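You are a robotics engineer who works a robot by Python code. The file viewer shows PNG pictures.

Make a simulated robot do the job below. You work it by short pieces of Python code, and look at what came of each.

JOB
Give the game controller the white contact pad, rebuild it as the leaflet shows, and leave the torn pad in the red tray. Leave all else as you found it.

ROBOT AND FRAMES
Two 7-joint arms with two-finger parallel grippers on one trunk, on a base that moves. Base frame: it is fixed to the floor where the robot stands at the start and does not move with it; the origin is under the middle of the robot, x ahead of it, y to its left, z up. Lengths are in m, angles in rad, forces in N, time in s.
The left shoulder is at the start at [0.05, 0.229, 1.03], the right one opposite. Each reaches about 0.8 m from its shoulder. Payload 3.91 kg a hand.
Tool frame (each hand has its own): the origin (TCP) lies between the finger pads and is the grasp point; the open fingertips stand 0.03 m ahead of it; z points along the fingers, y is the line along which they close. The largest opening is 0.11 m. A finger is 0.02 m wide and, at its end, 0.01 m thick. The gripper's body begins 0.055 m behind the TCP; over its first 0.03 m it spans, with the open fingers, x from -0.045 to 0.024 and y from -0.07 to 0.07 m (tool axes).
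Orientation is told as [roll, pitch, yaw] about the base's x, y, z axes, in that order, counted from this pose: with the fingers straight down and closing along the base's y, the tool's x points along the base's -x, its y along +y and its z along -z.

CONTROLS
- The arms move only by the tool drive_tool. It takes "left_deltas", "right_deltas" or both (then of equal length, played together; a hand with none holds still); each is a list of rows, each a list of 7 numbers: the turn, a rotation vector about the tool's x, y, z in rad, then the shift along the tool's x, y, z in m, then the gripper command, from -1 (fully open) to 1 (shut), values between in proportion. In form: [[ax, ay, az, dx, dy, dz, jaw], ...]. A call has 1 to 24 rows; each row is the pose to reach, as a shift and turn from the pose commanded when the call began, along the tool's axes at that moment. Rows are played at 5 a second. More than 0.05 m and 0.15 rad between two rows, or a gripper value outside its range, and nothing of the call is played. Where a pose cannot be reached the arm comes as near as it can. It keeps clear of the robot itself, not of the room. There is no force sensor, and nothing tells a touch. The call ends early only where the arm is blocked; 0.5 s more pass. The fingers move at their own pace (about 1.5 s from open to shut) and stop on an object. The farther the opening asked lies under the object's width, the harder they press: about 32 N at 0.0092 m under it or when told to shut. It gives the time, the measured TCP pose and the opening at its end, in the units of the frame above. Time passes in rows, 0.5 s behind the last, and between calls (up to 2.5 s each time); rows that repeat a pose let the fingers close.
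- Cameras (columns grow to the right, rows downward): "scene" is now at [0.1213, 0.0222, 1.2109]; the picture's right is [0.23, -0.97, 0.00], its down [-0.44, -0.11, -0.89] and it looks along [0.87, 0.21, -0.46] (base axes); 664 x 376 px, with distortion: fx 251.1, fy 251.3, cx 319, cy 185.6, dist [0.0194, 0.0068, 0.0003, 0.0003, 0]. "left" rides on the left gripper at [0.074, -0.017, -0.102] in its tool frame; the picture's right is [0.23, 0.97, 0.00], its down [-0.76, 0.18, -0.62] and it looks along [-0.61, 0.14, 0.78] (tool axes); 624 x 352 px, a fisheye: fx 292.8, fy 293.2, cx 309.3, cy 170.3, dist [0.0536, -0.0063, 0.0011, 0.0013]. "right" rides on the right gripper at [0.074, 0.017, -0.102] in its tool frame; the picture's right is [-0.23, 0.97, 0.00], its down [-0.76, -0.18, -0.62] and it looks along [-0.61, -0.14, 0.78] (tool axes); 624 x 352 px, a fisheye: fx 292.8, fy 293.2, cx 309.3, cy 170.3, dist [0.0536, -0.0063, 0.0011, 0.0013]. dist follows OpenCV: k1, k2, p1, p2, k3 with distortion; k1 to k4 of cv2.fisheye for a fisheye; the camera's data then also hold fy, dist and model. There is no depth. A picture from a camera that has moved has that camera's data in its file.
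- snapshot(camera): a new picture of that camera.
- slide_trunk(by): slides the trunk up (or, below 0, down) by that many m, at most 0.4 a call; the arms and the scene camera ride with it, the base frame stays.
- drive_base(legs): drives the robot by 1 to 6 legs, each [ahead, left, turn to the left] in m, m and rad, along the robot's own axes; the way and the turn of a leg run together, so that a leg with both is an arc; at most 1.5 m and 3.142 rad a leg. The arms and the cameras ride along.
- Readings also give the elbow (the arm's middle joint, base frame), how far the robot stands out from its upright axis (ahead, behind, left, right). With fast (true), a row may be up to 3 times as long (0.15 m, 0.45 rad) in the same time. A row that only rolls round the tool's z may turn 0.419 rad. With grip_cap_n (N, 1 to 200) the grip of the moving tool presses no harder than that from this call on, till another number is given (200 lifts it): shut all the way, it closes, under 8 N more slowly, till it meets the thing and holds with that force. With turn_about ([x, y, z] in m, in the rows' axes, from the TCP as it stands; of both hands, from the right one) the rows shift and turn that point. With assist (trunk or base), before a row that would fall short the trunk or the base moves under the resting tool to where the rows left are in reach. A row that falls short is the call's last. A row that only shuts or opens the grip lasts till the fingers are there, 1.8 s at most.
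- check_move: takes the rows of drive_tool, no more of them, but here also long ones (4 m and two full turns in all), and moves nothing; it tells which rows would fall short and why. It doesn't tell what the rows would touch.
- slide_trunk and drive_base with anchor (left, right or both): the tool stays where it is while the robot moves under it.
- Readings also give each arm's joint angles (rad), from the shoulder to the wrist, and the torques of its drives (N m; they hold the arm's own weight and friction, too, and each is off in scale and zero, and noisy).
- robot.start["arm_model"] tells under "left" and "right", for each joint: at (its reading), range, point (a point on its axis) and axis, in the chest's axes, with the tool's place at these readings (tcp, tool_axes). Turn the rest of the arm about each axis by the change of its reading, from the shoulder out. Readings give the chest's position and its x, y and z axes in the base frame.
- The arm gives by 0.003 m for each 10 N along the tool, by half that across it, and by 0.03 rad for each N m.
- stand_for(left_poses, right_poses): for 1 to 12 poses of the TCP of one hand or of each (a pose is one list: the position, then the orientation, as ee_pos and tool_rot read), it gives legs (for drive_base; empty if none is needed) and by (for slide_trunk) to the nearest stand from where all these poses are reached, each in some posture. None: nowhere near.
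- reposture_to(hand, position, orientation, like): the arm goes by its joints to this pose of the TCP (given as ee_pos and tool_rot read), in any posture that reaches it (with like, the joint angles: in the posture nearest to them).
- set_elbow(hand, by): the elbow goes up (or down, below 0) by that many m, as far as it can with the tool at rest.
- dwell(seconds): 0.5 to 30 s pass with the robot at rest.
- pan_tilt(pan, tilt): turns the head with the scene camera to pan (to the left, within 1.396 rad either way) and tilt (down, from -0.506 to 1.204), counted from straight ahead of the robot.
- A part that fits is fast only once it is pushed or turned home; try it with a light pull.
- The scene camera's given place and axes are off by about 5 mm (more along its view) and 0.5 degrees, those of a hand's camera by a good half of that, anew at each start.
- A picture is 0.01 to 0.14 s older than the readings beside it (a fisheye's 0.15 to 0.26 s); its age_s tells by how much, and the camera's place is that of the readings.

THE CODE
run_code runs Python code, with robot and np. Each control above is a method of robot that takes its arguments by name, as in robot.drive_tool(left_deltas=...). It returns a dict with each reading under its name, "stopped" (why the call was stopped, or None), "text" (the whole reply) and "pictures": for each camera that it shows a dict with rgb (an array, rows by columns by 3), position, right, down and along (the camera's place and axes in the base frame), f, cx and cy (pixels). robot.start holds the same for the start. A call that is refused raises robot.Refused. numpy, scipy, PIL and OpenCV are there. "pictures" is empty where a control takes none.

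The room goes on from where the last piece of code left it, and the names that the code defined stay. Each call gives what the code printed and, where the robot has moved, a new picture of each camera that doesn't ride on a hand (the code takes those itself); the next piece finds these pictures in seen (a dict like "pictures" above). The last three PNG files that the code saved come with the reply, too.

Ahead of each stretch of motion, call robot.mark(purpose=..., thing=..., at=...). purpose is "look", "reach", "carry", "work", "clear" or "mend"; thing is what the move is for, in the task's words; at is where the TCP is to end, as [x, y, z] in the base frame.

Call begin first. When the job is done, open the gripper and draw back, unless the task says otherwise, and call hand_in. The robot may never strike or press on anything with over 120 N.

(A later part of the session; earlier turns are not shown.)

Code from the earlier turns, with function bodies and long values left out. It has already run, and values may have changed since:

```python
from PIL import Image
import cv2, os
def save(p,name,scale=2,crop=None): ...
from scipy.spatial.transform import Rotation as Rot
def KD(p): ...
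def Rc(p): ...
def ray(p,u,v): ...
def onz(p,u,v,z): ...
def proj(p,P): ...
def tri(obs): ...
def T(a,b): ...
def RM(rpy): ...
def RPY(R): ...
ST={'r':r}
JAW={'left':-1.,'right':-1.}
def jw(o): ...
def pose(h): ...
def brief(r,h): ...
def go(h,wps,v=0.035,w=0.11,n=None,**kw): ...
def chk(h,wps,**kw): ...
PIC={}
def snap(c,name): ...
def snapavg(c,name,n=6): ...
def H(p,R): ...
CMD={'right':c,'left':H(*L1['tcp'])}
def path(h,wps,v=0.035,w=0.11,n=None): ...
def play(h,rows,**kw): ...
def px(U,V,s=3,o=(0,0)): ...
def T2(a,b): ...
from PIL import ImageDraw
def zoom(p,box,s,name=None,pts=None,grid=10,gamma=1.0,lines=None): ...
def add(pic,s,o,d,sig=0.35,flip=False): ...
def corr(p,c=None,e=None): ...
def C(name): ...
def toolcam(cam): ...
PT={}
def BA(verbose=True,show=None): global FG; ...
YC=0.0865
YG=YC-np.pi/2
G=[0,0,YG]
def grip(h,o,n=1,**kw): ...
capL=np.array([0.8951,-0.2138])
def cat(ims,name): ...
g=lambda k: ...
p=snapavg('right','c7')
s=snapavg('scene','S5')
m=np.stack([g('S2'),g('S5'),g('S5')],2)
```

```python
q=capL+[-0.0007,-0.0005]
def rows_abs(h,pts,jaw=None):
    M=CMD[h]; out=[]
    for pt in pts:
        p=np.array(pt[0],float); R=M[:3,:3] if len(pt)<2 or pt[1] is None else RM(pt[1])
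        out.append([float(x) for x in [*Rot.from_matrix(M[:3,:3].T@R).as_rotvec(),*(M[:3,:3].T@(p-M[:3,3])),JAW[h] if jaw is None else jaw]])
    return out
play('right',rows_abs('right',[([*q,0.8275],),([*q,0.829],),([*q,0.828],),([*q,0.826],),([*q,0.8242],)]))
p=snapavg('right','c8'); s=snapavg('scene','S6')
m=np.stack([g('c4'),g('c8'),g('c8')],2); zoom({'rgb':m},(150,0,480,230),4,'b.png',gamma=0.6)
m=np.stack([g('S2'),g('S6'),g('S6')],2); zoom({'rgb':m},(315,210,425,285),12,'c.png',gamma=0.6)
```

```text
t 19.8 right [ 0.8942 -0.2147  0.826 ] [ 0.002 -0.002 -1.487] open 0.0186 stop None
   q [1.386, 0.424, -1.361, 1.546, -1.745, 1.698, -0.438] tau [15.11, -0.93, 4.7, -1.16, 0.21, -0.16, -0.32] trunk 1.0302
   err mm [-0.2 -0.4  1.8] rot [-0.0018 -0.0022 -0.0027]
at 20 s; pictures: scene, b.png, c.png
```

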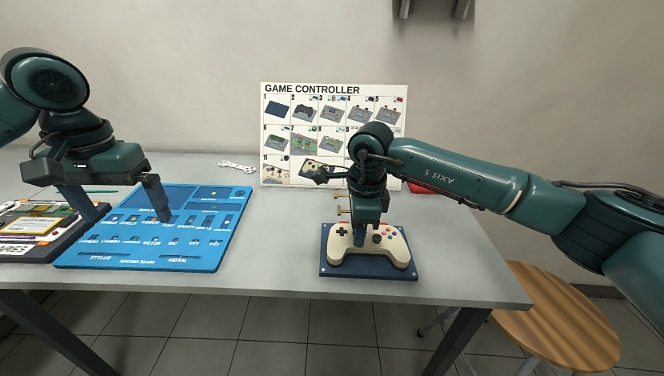

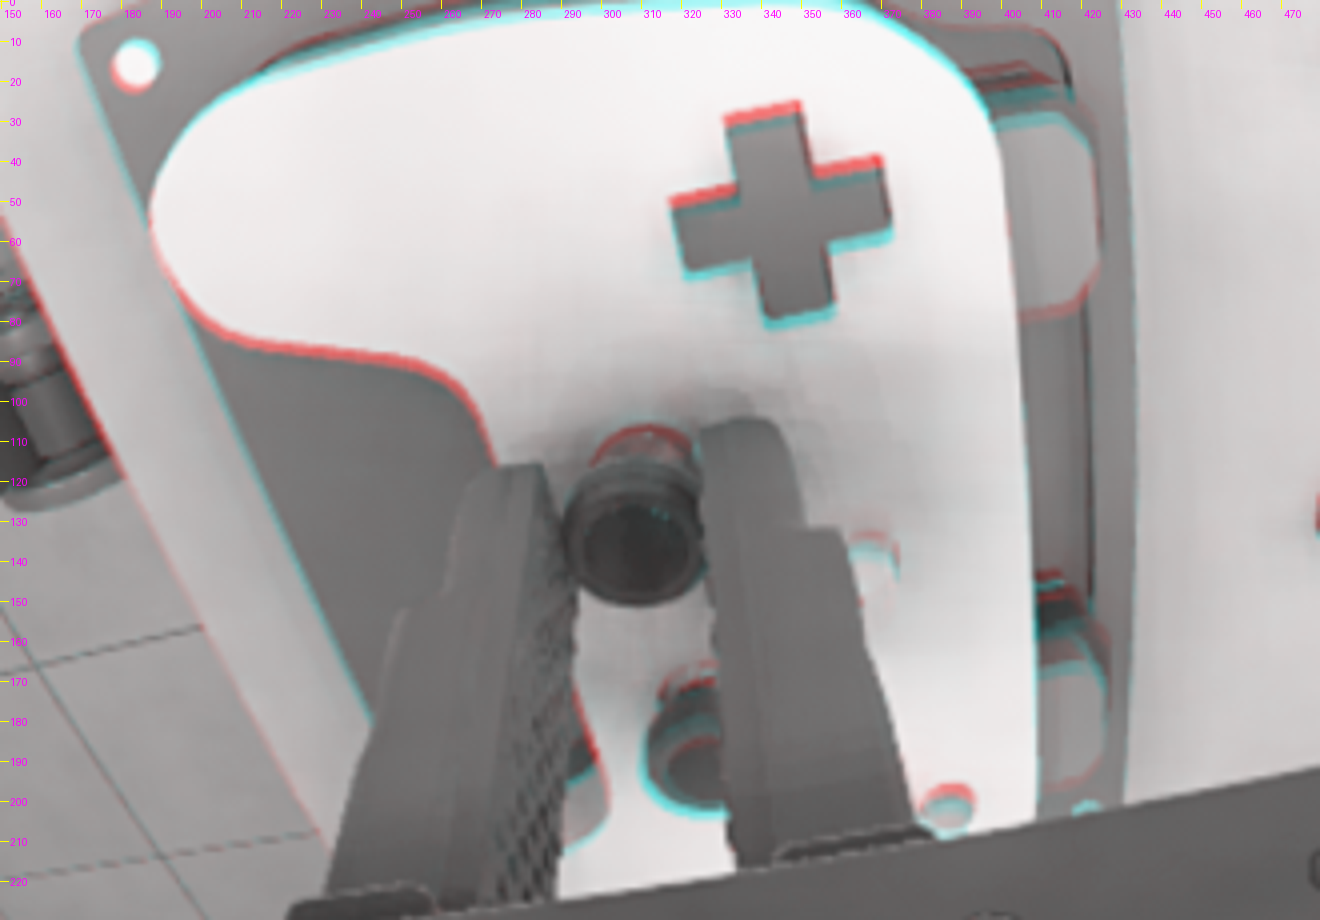

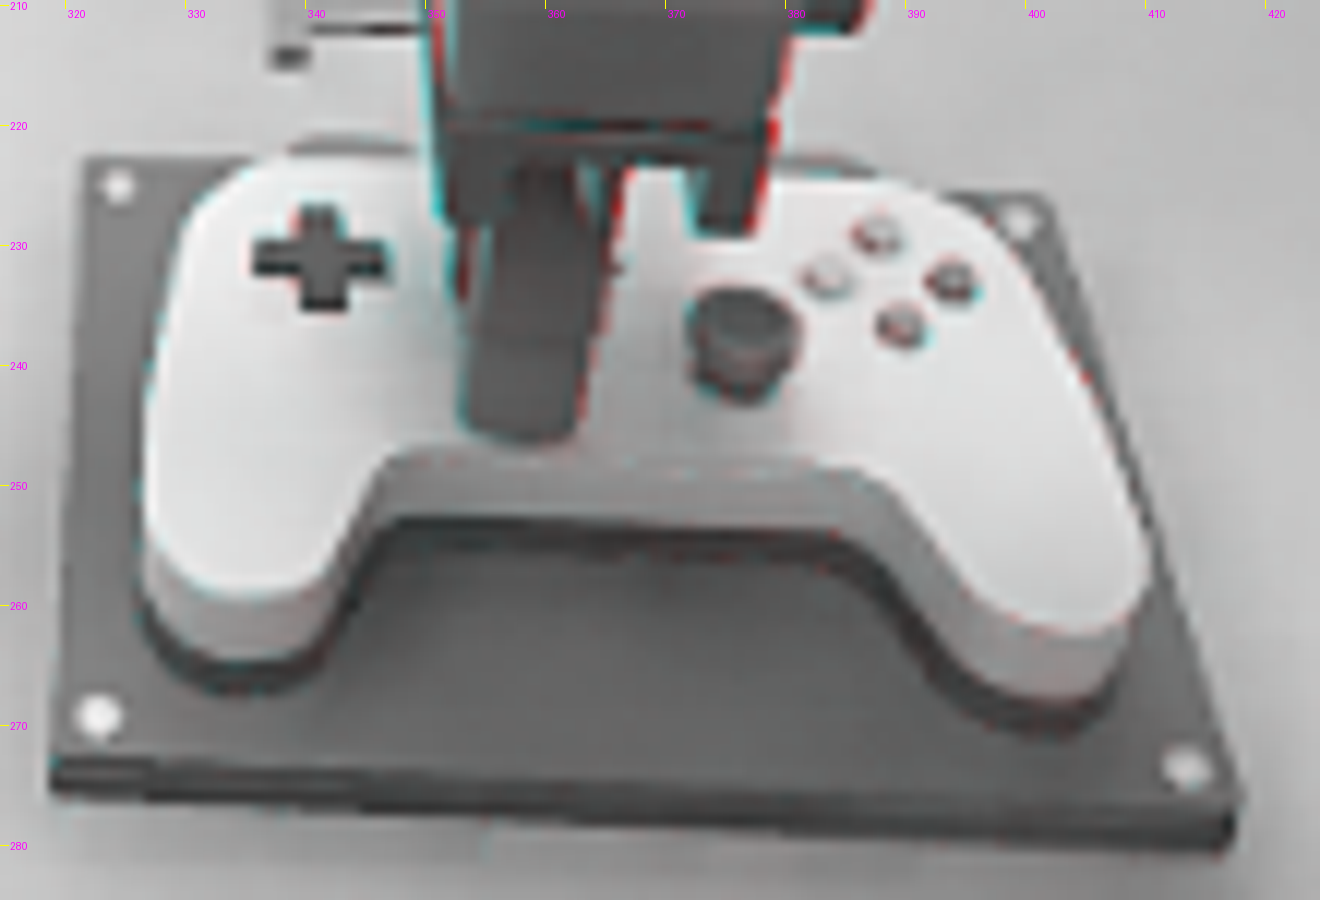

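```python
O=(PT['sBL']+PT['sBR']+PT['sFL']+PT['sFR'])[:2]/4; ex=np.array([np.cos(YC),np.sin(YC)]); ey=np.array([-ex[1],ex[0]])
def W(a,b,z=None):
    q=O+ex*a/1000+ey*b/1000
    return q if z is None else np.array([*q,z])
def Lc(P): d=np.array(P)[:2]-O; return np.array([d@ex,d@ey])*1000
print(O,{n:Lc(PT[n]).round(1).tolist() for n in PT})
def ortho(p,z,ar=(-75,75),br=(-100,100),s=5,gamma=0.7,raw=False,marks=None):
    a=ar[1]-(np.arange(int((ar[1]-ar[0])*s))+.5)/s; b=br[1]-(np.arange(int((br[1]-br[0])*s))+.5)/s
    A,B=np.meshgrid(a,b,indexing='ij'); P=np.stack([O[0]+(ex[0]*A+ey[0]*B)/1000,O[1]+(ex[1]*A+ey[1]*B)/1000,np.full(A.shape,z)],-1)
    uv=proj(p,P.reshape(-1,3)).reshape(*A.shape,2).astype(np.float32)
    im=cv2.remap(p['rgb'],uv[...,0],uv[...,1],cv2.INTER_CUBIC)
    if raw: return im
    im=Image.fromarray((255*(im/255.)**gamma).astype(np.uint8)); d=ImageDraw.Draw(im)
    for t in range(-(-int(br[0])//10)*10,int(br[1])+1,10):
        X=(br[1]-t)*s-.5; d.line([X,0,X,8],fill=(255,255,0)); d.text((X+2,8),str(t),fill=(255,0,255))
    for t in range(-(-int(ar[0])//10)*10,int(ar[1])+1,10):
        Y=(ar[1]-t)*s-.5; d.line([0,Y,8,Y],fill=(255,255,0)); d.text((10,Y-5),str(t),fill=(255,0,255))
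    for (aa,bb) in (marks or []):
        X=(br[1]-bb)*s-.5;Y=(ar[1]-aa)*s-.5; d.line([X-6,Y,X+6,Y],fill=(255,0,0)); d.line([X,Y-6,X,Y+6],fill=(255,0,0))
    return im
for z,n in [(0.786,'a.png'),(0.789,'b.png')]:
    ims=[cv2.cvtColor(np.array(ortho(C(k),z,s=7)),cv2.COLOR_RGB2GRAY) for k in ['R1','c1','c2']]
    Image.fromarray(np.stack(ims,2)).save(n)
```

```text
[ 0.90261407 -0.23323012] {'capL': [-5.8, 20.0], 'capR': [-5.9, -20.1], 'dpad': [18.4, 52.2], 'home': [20.8, 0.1], 'lBL': [238.1, 3.1], 'lBR': [236.1, -83.1], 'lTR': [270.0, -85.8], 'orange': [29.3, -52.0], 'pink': [17.8, -40.7], 'purple': [17.9, -63.3], 'r1L': [129.2, 53.7], 'r1R': [132.7, -34.1], 'r2L': [201.7, 62.1], 'r2R': [200.1, -42.2], 'sBL': [63.4, 90.6], 'sBR': [62.9, -90.4], 'sFL': [-63.0, 90.4], 'sFR': [-63.3, -90.7], 'teal': [6.5, -51.9]}
at 20 s; pictures: a.png, b.png
```

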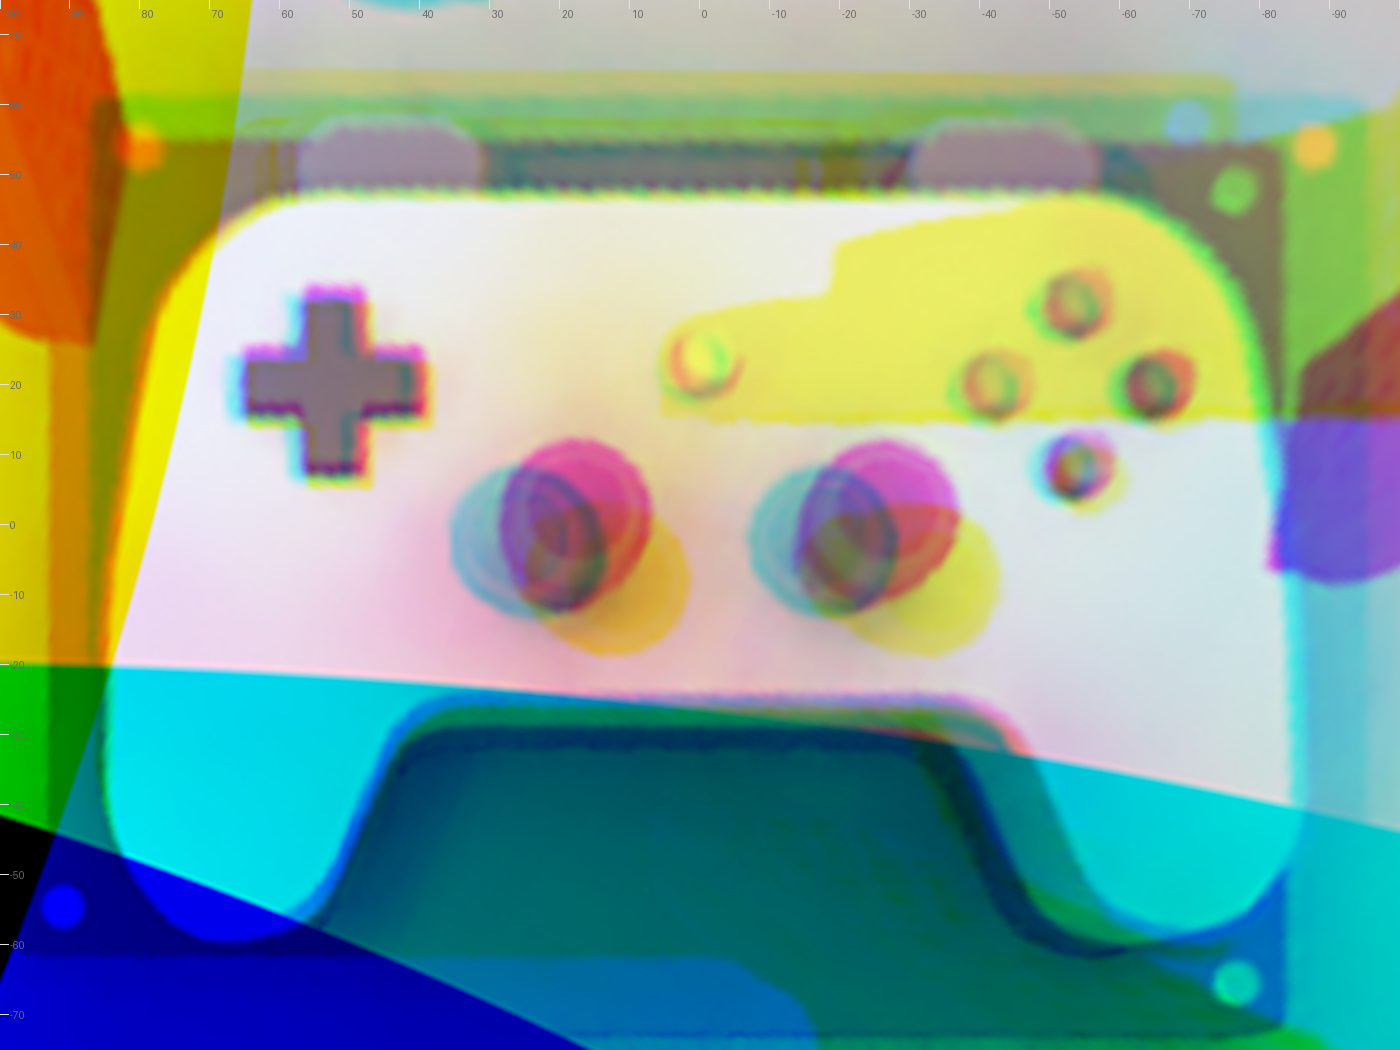

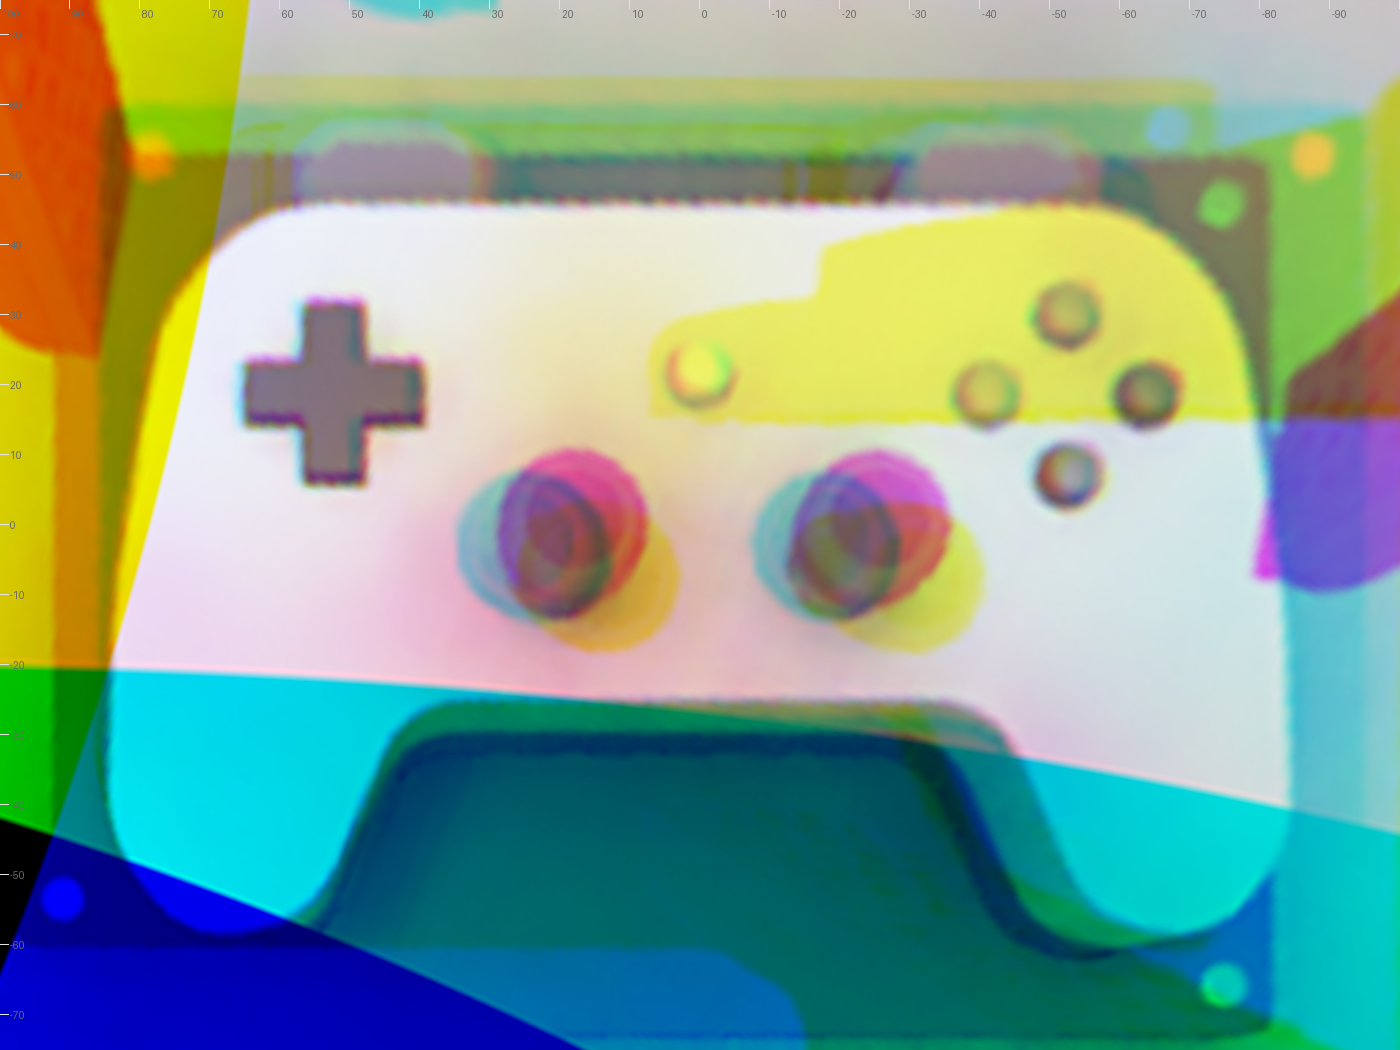

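```python
AM=robot.start['arm_model']
def fk(h,q,r=None):
    m=AM[h]; M=np.eye(4); ax=[];pt=[]
    for i in range(7):
        a=M[:3,:3]@np.array(m['axis'][i]); p=(M@np.r_[m['point'][i],1])[:3]; ax.append(a);pt.append(p)
        R=Rot.from_rotvec(a/np.linalg.norm(a)*(q[i]-m['at'][i])).as_matrix(); M=H(p-R@p,R)@M
    Tt=M@H(m['tcp'],np.array(m['tool_axes']).T)
    r=r or ST['r']; Ch=H(r['chest position'],np.array(r['chest axes']).T)
    Tt=Ch@Tt; ax=[Ch[:3,:3]@a for a in ax]; pt=[(Ch@np.r_[p,1])[:3] for p in pt]
    J=np.array([np.r_[np.cross(a,Tt[:3,3]-p),a] for a,p in zip(ax,pt)]).T
    return Tt,J,pt
def force(h,r0,r1):
    T_,J,_=fk(h,r1[h+'_joint angles'],r1); dt=np.array(r1[h+'_joint torques'])-np.array(r0[h+'_joint torques'])
    w=1/np.array([.6,.5,.4,.4,.15,.15,.1]); A=J.T[:,:3]
    return np.linalg.lstsq(A*w[:,None],dt*w,rcond=None)[0].round(1)   # force that the hand exerts
print(fk('right',ST['r']['right_joint angles'])[0][:3,3],pose('right')[0])
HL=[0,-np.pi/3,YG]
def holdpos(a,b,z,rpy=HL): R=RM(rpy); return W(a,b,z)-R@np.array([0.01,0,0.029])
hp=holdpos(-10,49,0.7885); print(hp)
chk('left',[(hp+[0,0.06,0.04],HL,0.0),(hp+[0,0,0.012],HL,0.0,0.02)])
```

```text
[ 0.89353028 -0.21359931  0.82550537] [ 0.8942 -0.2147  0.826 ]
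[ 0.88668048 -0.16523771  0.81166025]
21 every row is in reach
at 20 s; pictures: scene
```

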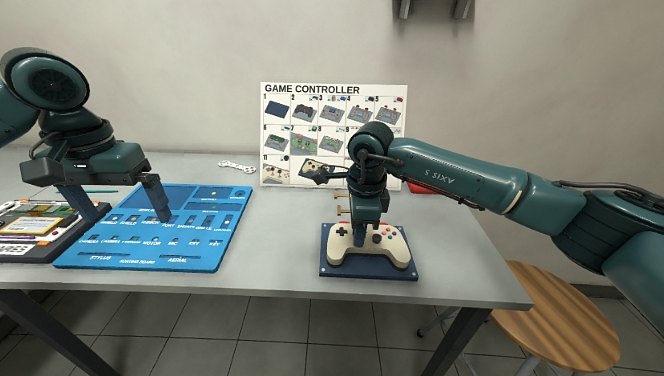

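```python
robot.mark(purpose='reach',thing='game controller (hold it down)',at=hp.tolist())
go('left',[(hp+[-0.005,0.08,0.035],HL,0.0),(hp+[-0.002,0.025,0.008],HL,0.0,0.025)])
p=snapavg('left','L2'); save(p,'a.png',3)
s=snapavg('scene','S7'); zoom(s,(200,110,430,290),7,'b.png',gamma=0.7)
p=snapavg('right','c9'); save(p,'c.png',2)
```

```text
t 24.3 left [ 0.8856 -0.139   0.8171] [-0.007 -1.043 -1.479] open 0.0 stop None
   q [0.885, 0.459, -0.92, 1.515, 1.738, -1.093, -0.948] tau [13.34, -0.57, 6.44, 4.26, 0.58, 0.7, 0.09] trunk 1.0303
   err mm [ 0.9  1.2 -2.6] rot [ 0.0039  0.0039 -0.0008]
at 24 s; pictures: scene, a.png, b.png, c.png
```

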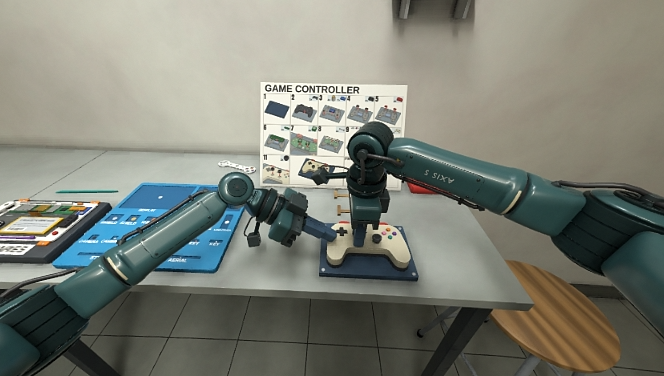

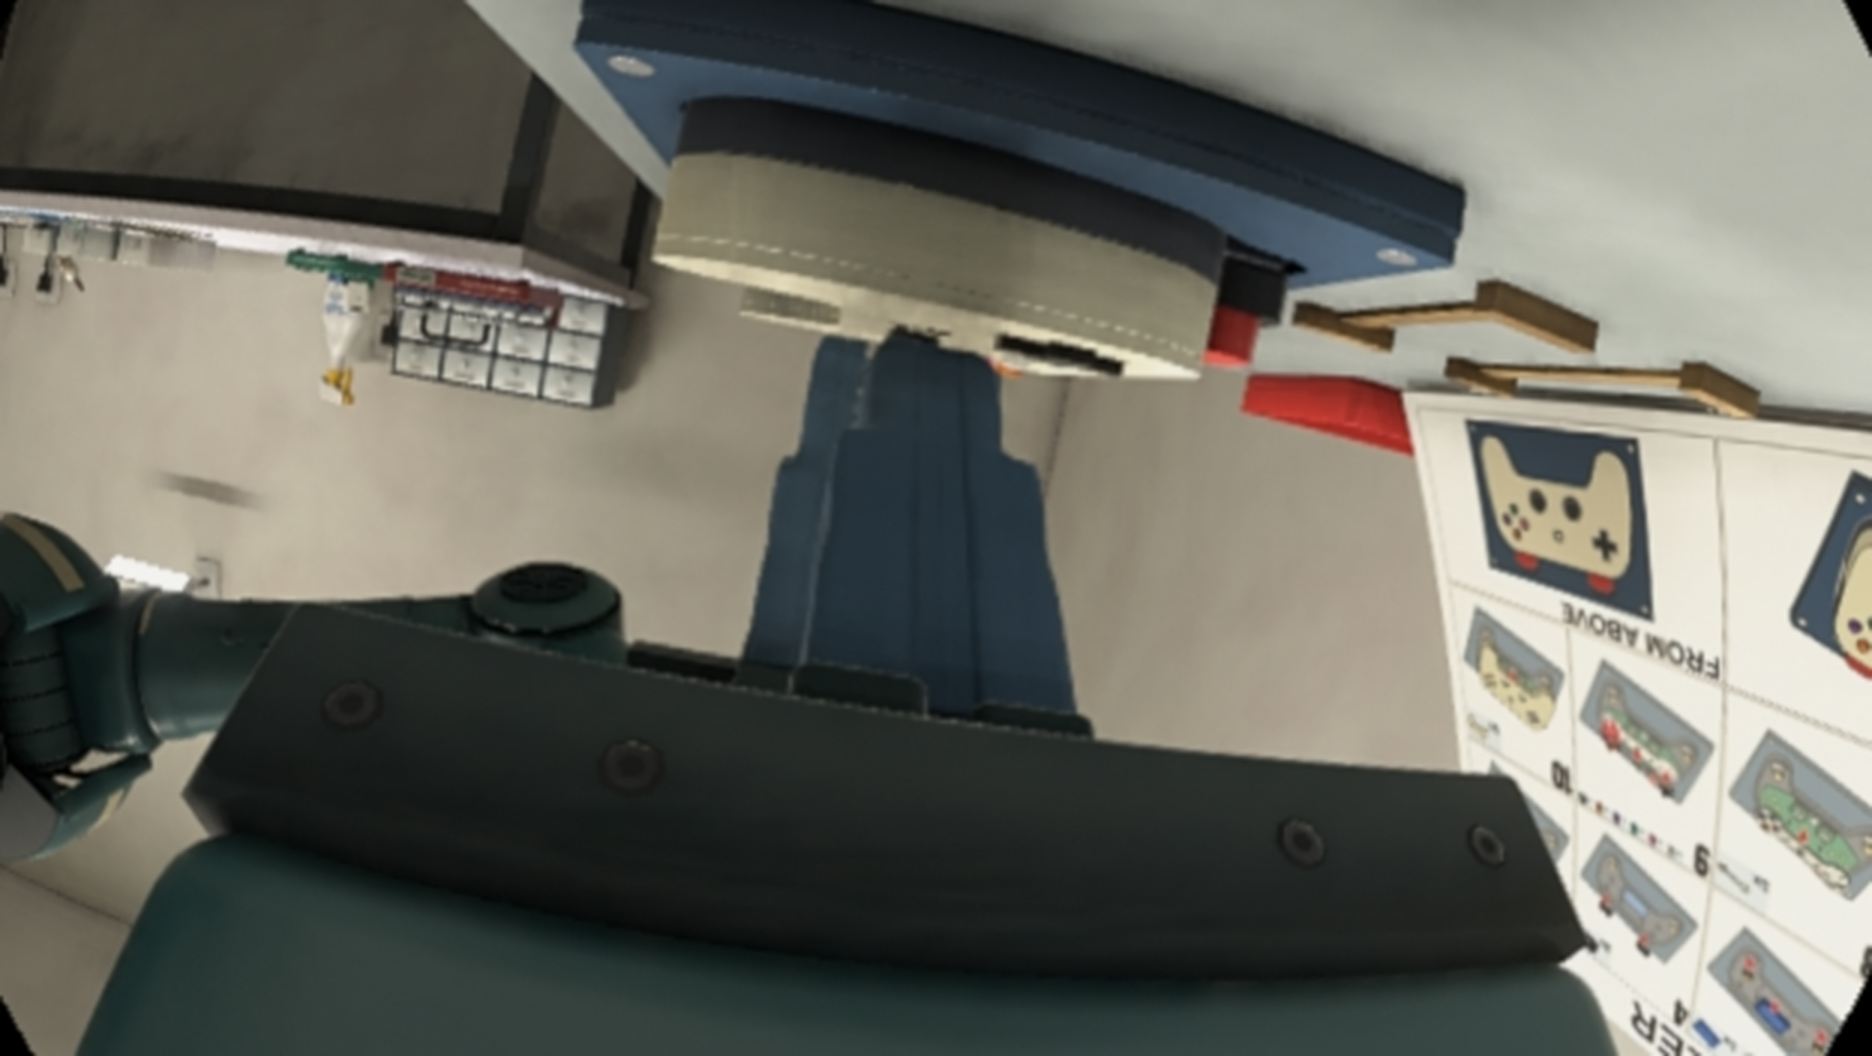

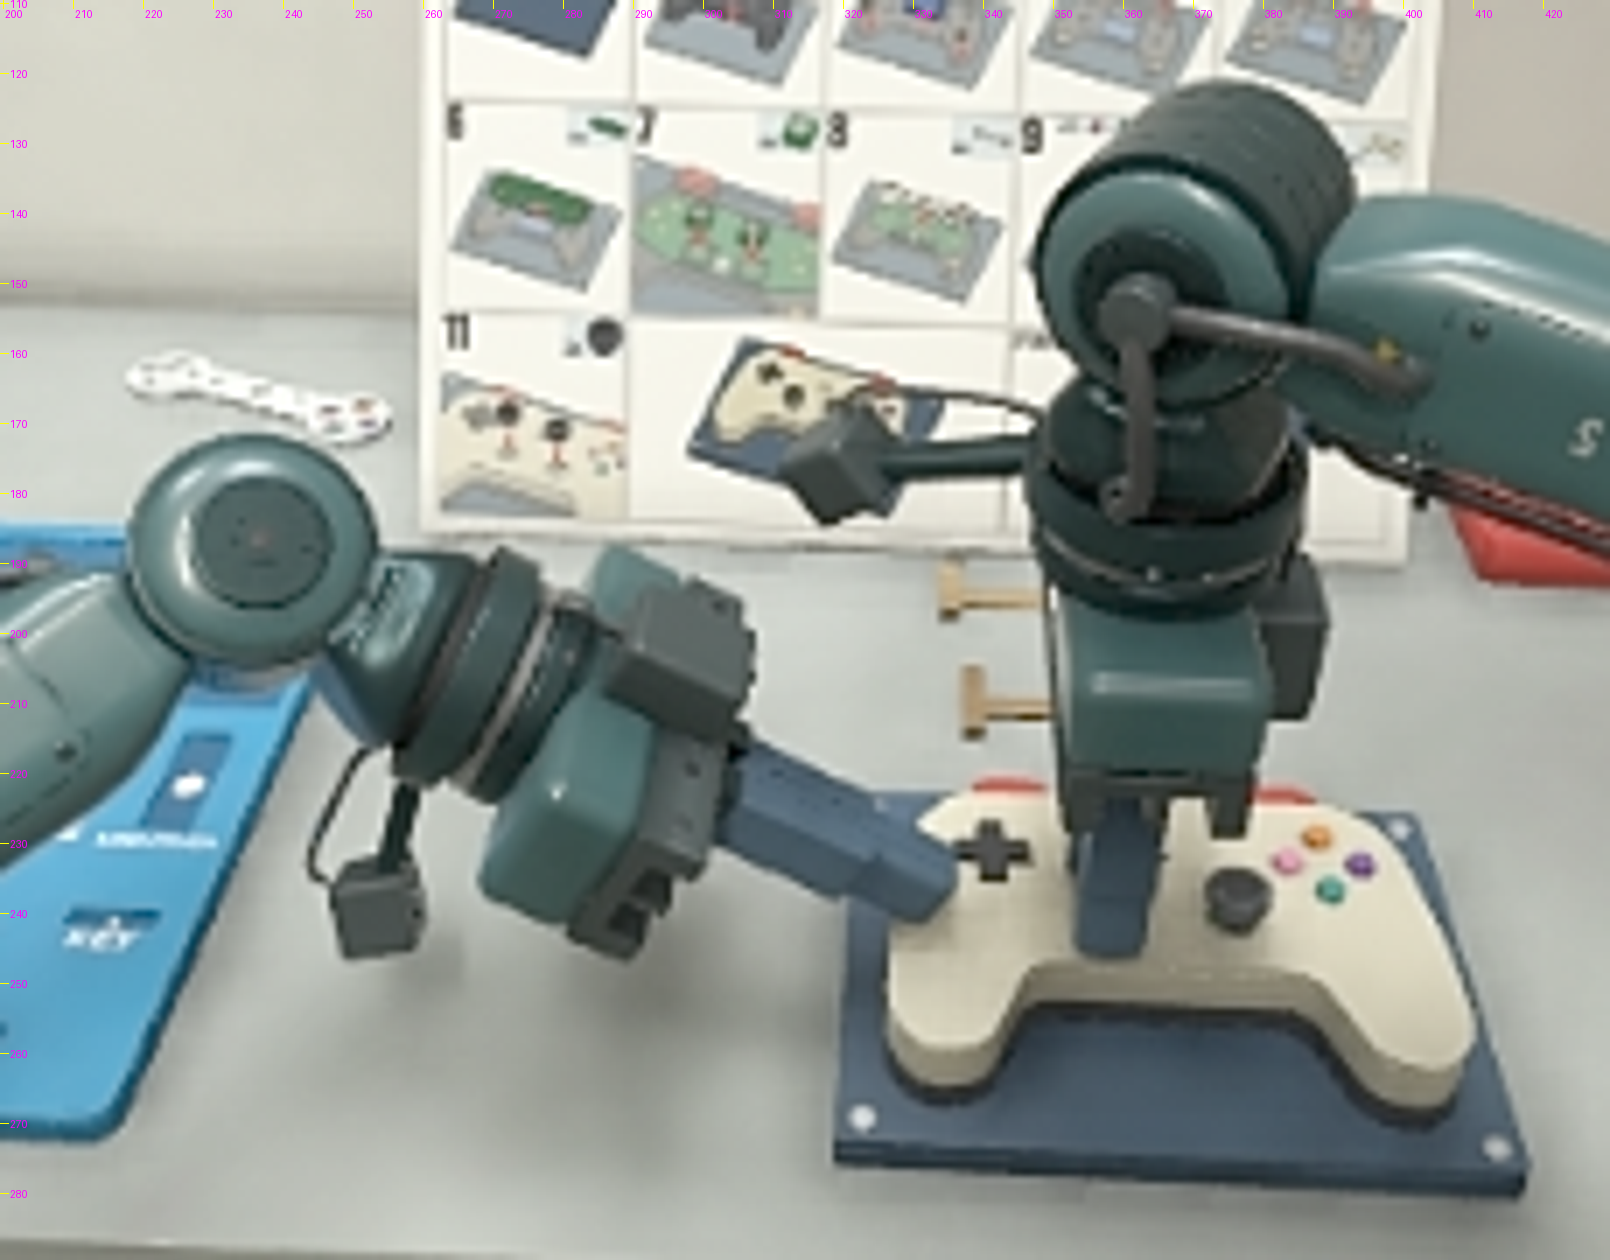

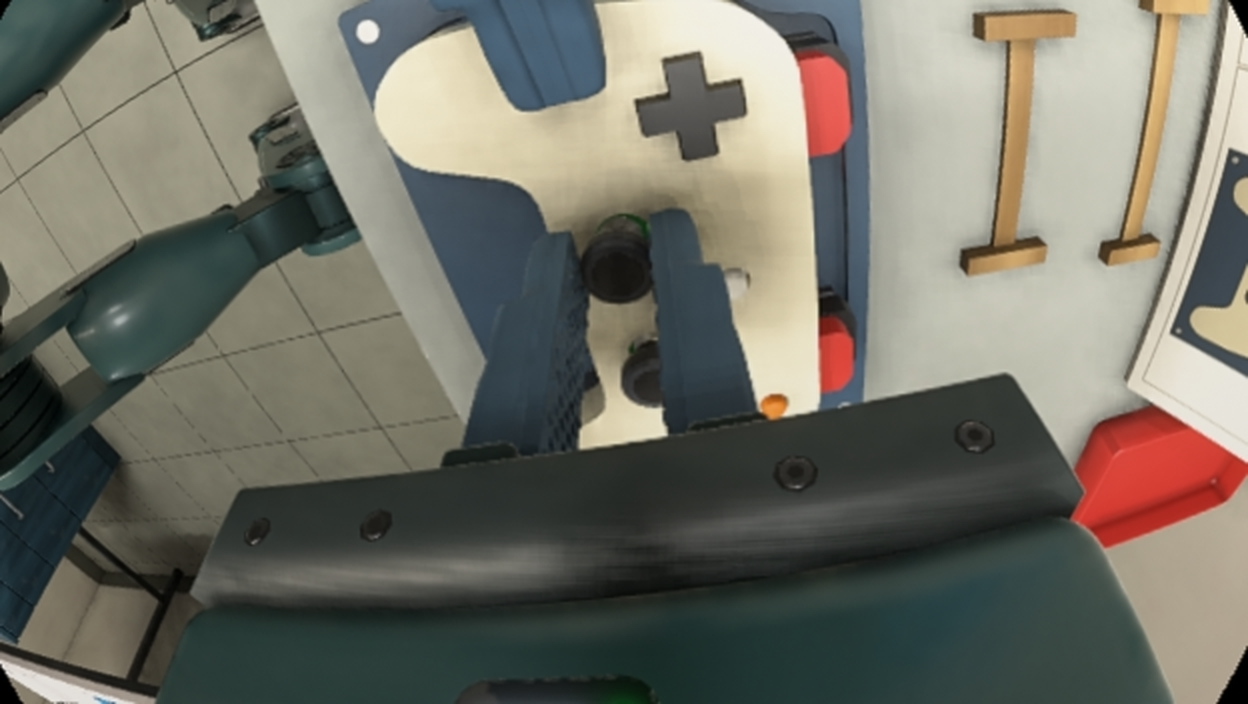

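```python
r0=ST['r']
robot.mark(purpose='work',thing='game controller (hold it down)',at=hp.tolist())
go('left',[(hp+[-0.001,-0.002,0.0065],HL,0.0,0.012),(hp+[-0.001,-0.002,-0.002],HL,0.0,0.003)])
print(force('left',r0,ST['r']))
p=snapavg('left','L3'); zoom(p,(180,0,500,200),5,'a.png',gamma=0.7)
p=snapavg('right','c10'); zoom(p,(160,0,460,230),5,'c.png',gamma=0.7); brief(ST['r'],'right')
```

```text
t 25.7 left [ 0.8864 -0.1683  0.8119] [ 0.007 -1.052 -1.49 ] open 0.0 stop None
   q [0.887, 0.396, -0.942, 1.494, 1.695, -1.056, -0.923] tau [10.01, 0.05, 4.02, 2.92, -0.15, -0.03, 0.08] trunk 1.0304
   err mm [ 0.7 -1.1  2.2] rot [-0.0045 -0.0039  0.0004]
[-0.4 -0.7 -6.8]
t 25.7 right [ 0.894  -0.2146  0.826 ] [ 0.002 -0.002 -1.485] open 0.0186 stop None
   q [1.386, 0.424, -1.361, 1.546, -1.745, 1.696, -0.438] tau [15.14, -0.52, 5.41, -0.29, 0.12, -0.05, -0.29] trunk 1.0304
at 26 s; pictures: scene, a.png, c.png
```

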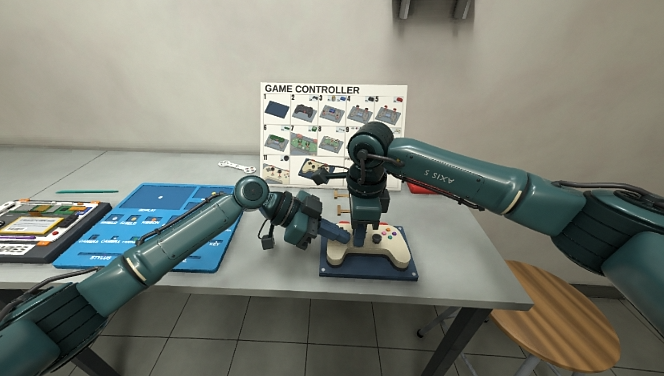

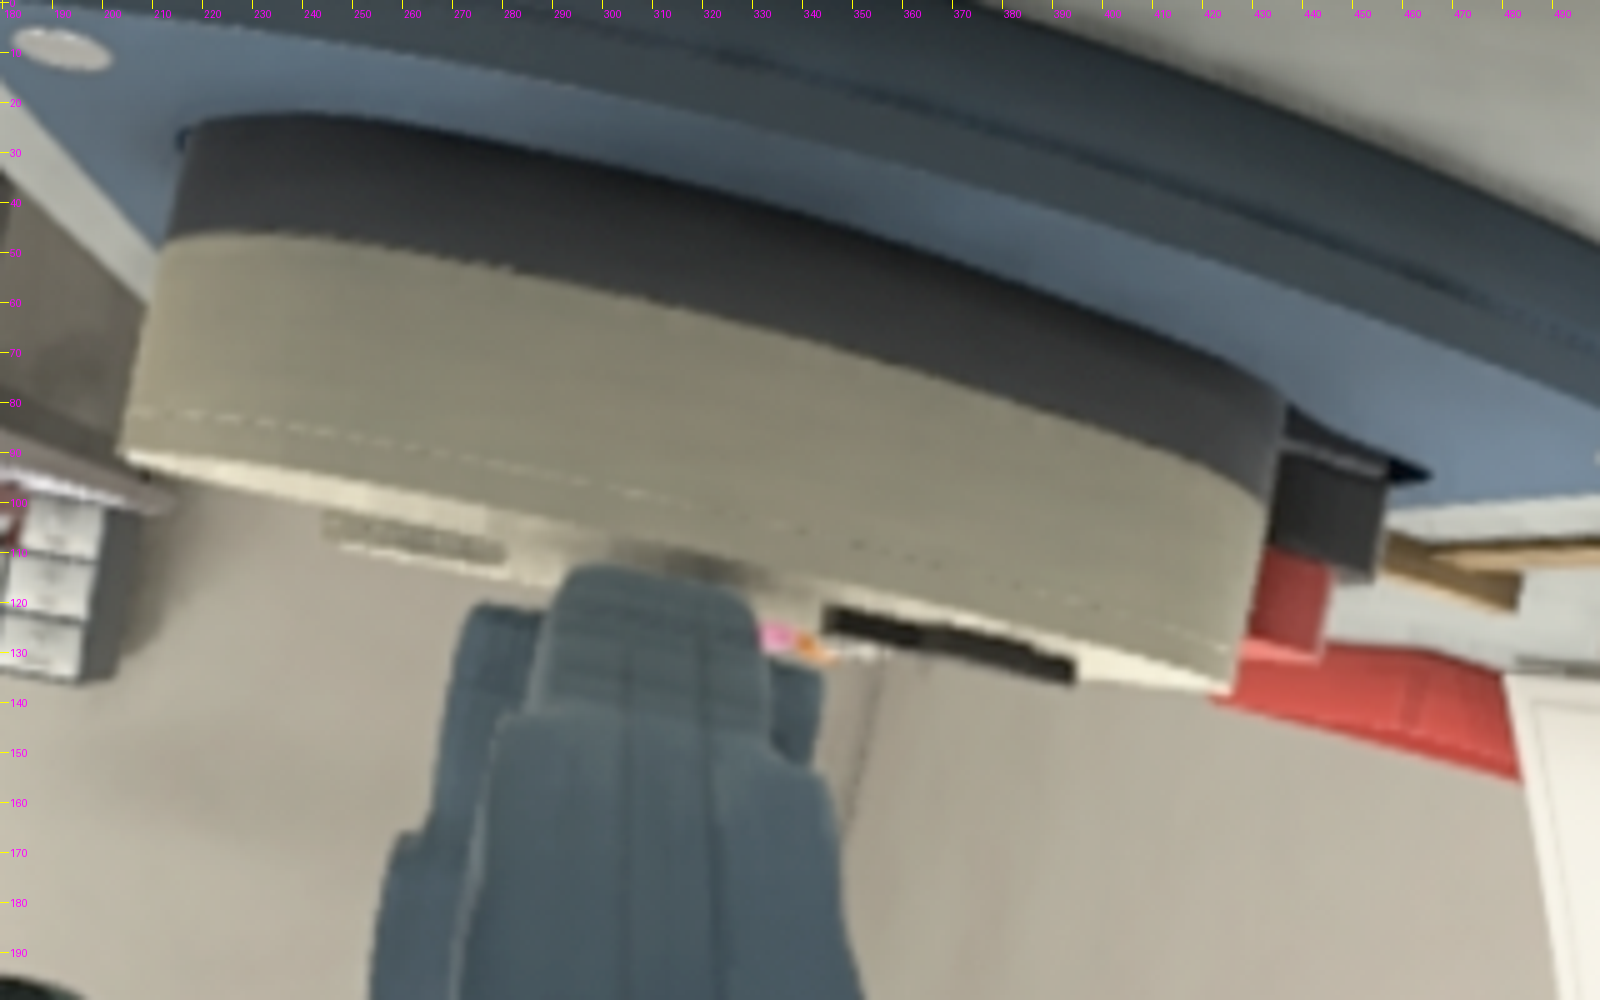

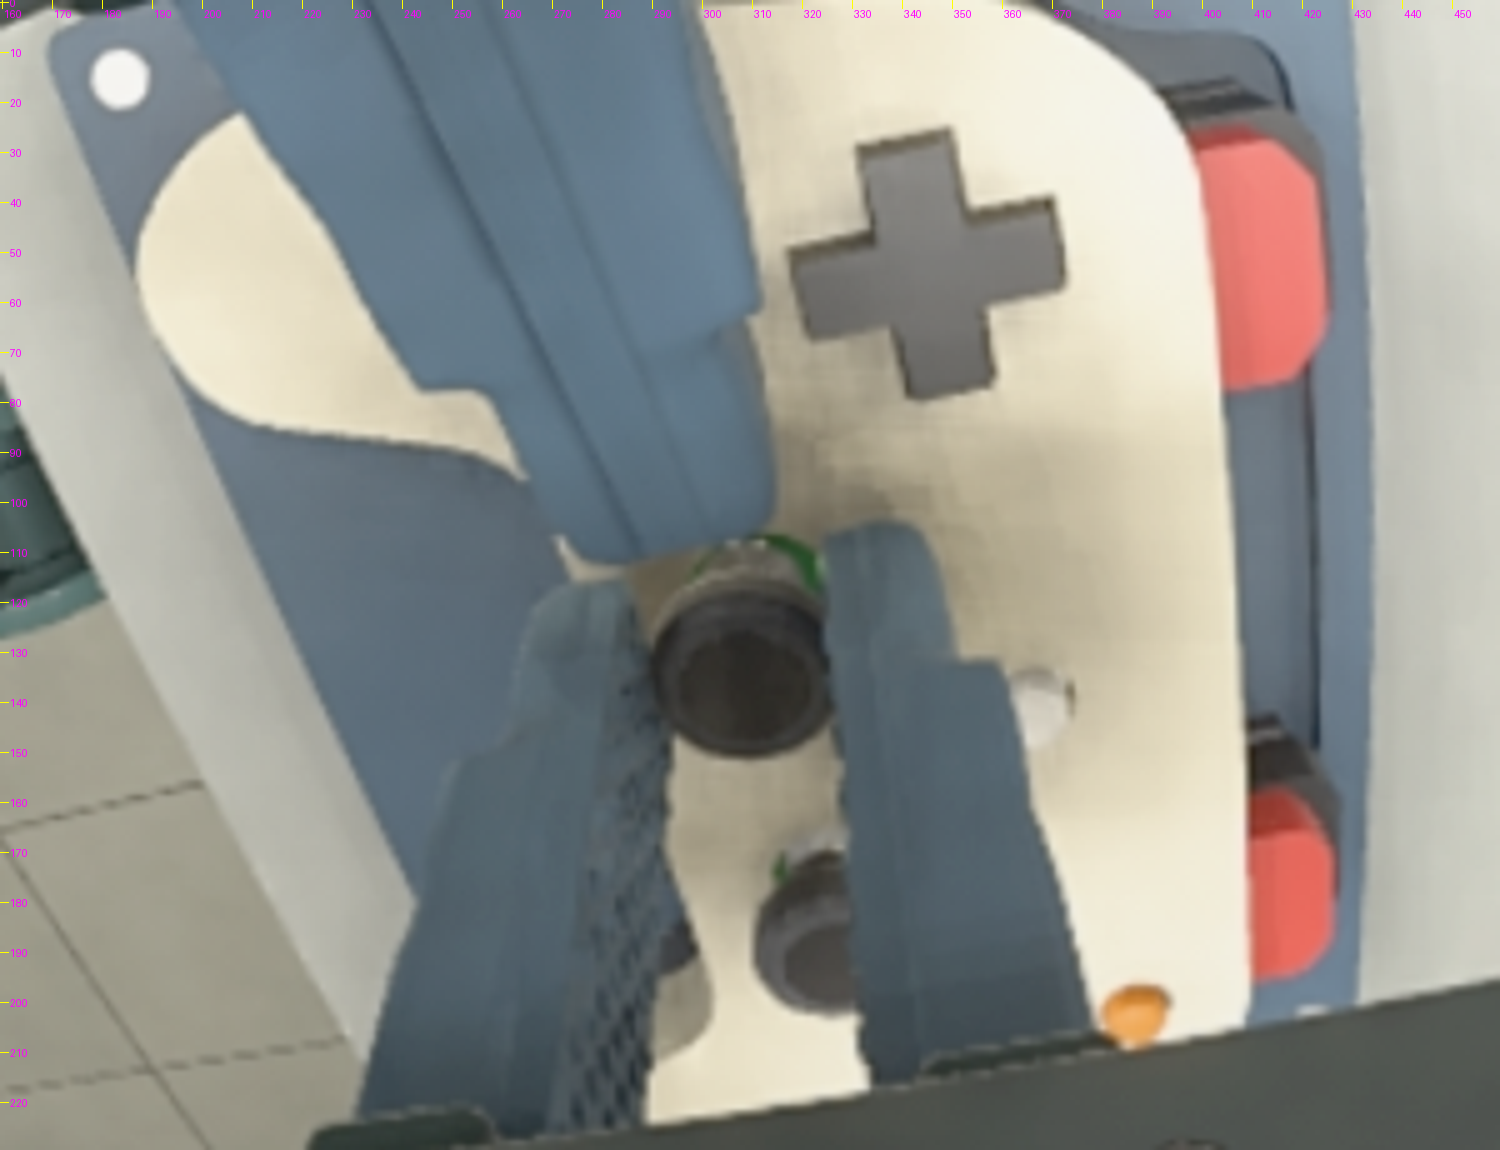

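```python
go('left',[(hp+[-0.001,-0.002,-0.007],HL,0.0,0.003)],n=2); print(force('left',r0,ST['r'])); r1=ST['r']
robot.mark(purpose='work',thing='left stick cap',at=[*capL,0.85])
qL=capL+[0.0004,0.0008]
play('right',rows_abs('right',[([*qL,0.8255],),([*qL,0.828],),([*qL,0.831],)])); print(force('right',r1,ST['r']))
p=snapavg('right','c11'); m=np.stack([g('c10'),g('c11'),g('c11')],2); zoom({'rgb':m},(160,0,460,230),5,'b.png',gamma=0.6)
p=snapavg('left','L4'); zoom(p,(180,0,500,200),5,'a.png',gamma=0.7)
```

```text
t 26.3 left [ 0.888  -0.1691  0.8137] [ 0.015 -1.063 -1.496] open 0.0 stop None
   q [0.88, 0.398, -0.937, 1.496, 1.698, -1.049, -0.934] tau [6.9, 2.41, 1.39, 1.87, -0.91, -0.91, 0.05] trunk 1.031
   err mm [ 2.3 -1.9  9. ] rot [-0.0152 -0.0086  0.0013]
[ -2.1   1.5 -13.1]
t 27.4 right [ 0.8945 -0.2133  0.8306] [ 0.002 -0.002 -1.485] open 0.0186 stop None
   q [1.395, 0.417, -1.358, 1.539, -1.738, 1.707, -0.436] tau [15.73, -0.77, 5.44, -0.71, 0.02, -0.05, -0.27] trunk 1.0309
   err mm [-1.  -0.3 -0.4] rot [-0.0018 -0.0022 -0.0007]
[ 0.7 -0.   1.6]
at 27 s; pictures: scene, b.png, a.png
```

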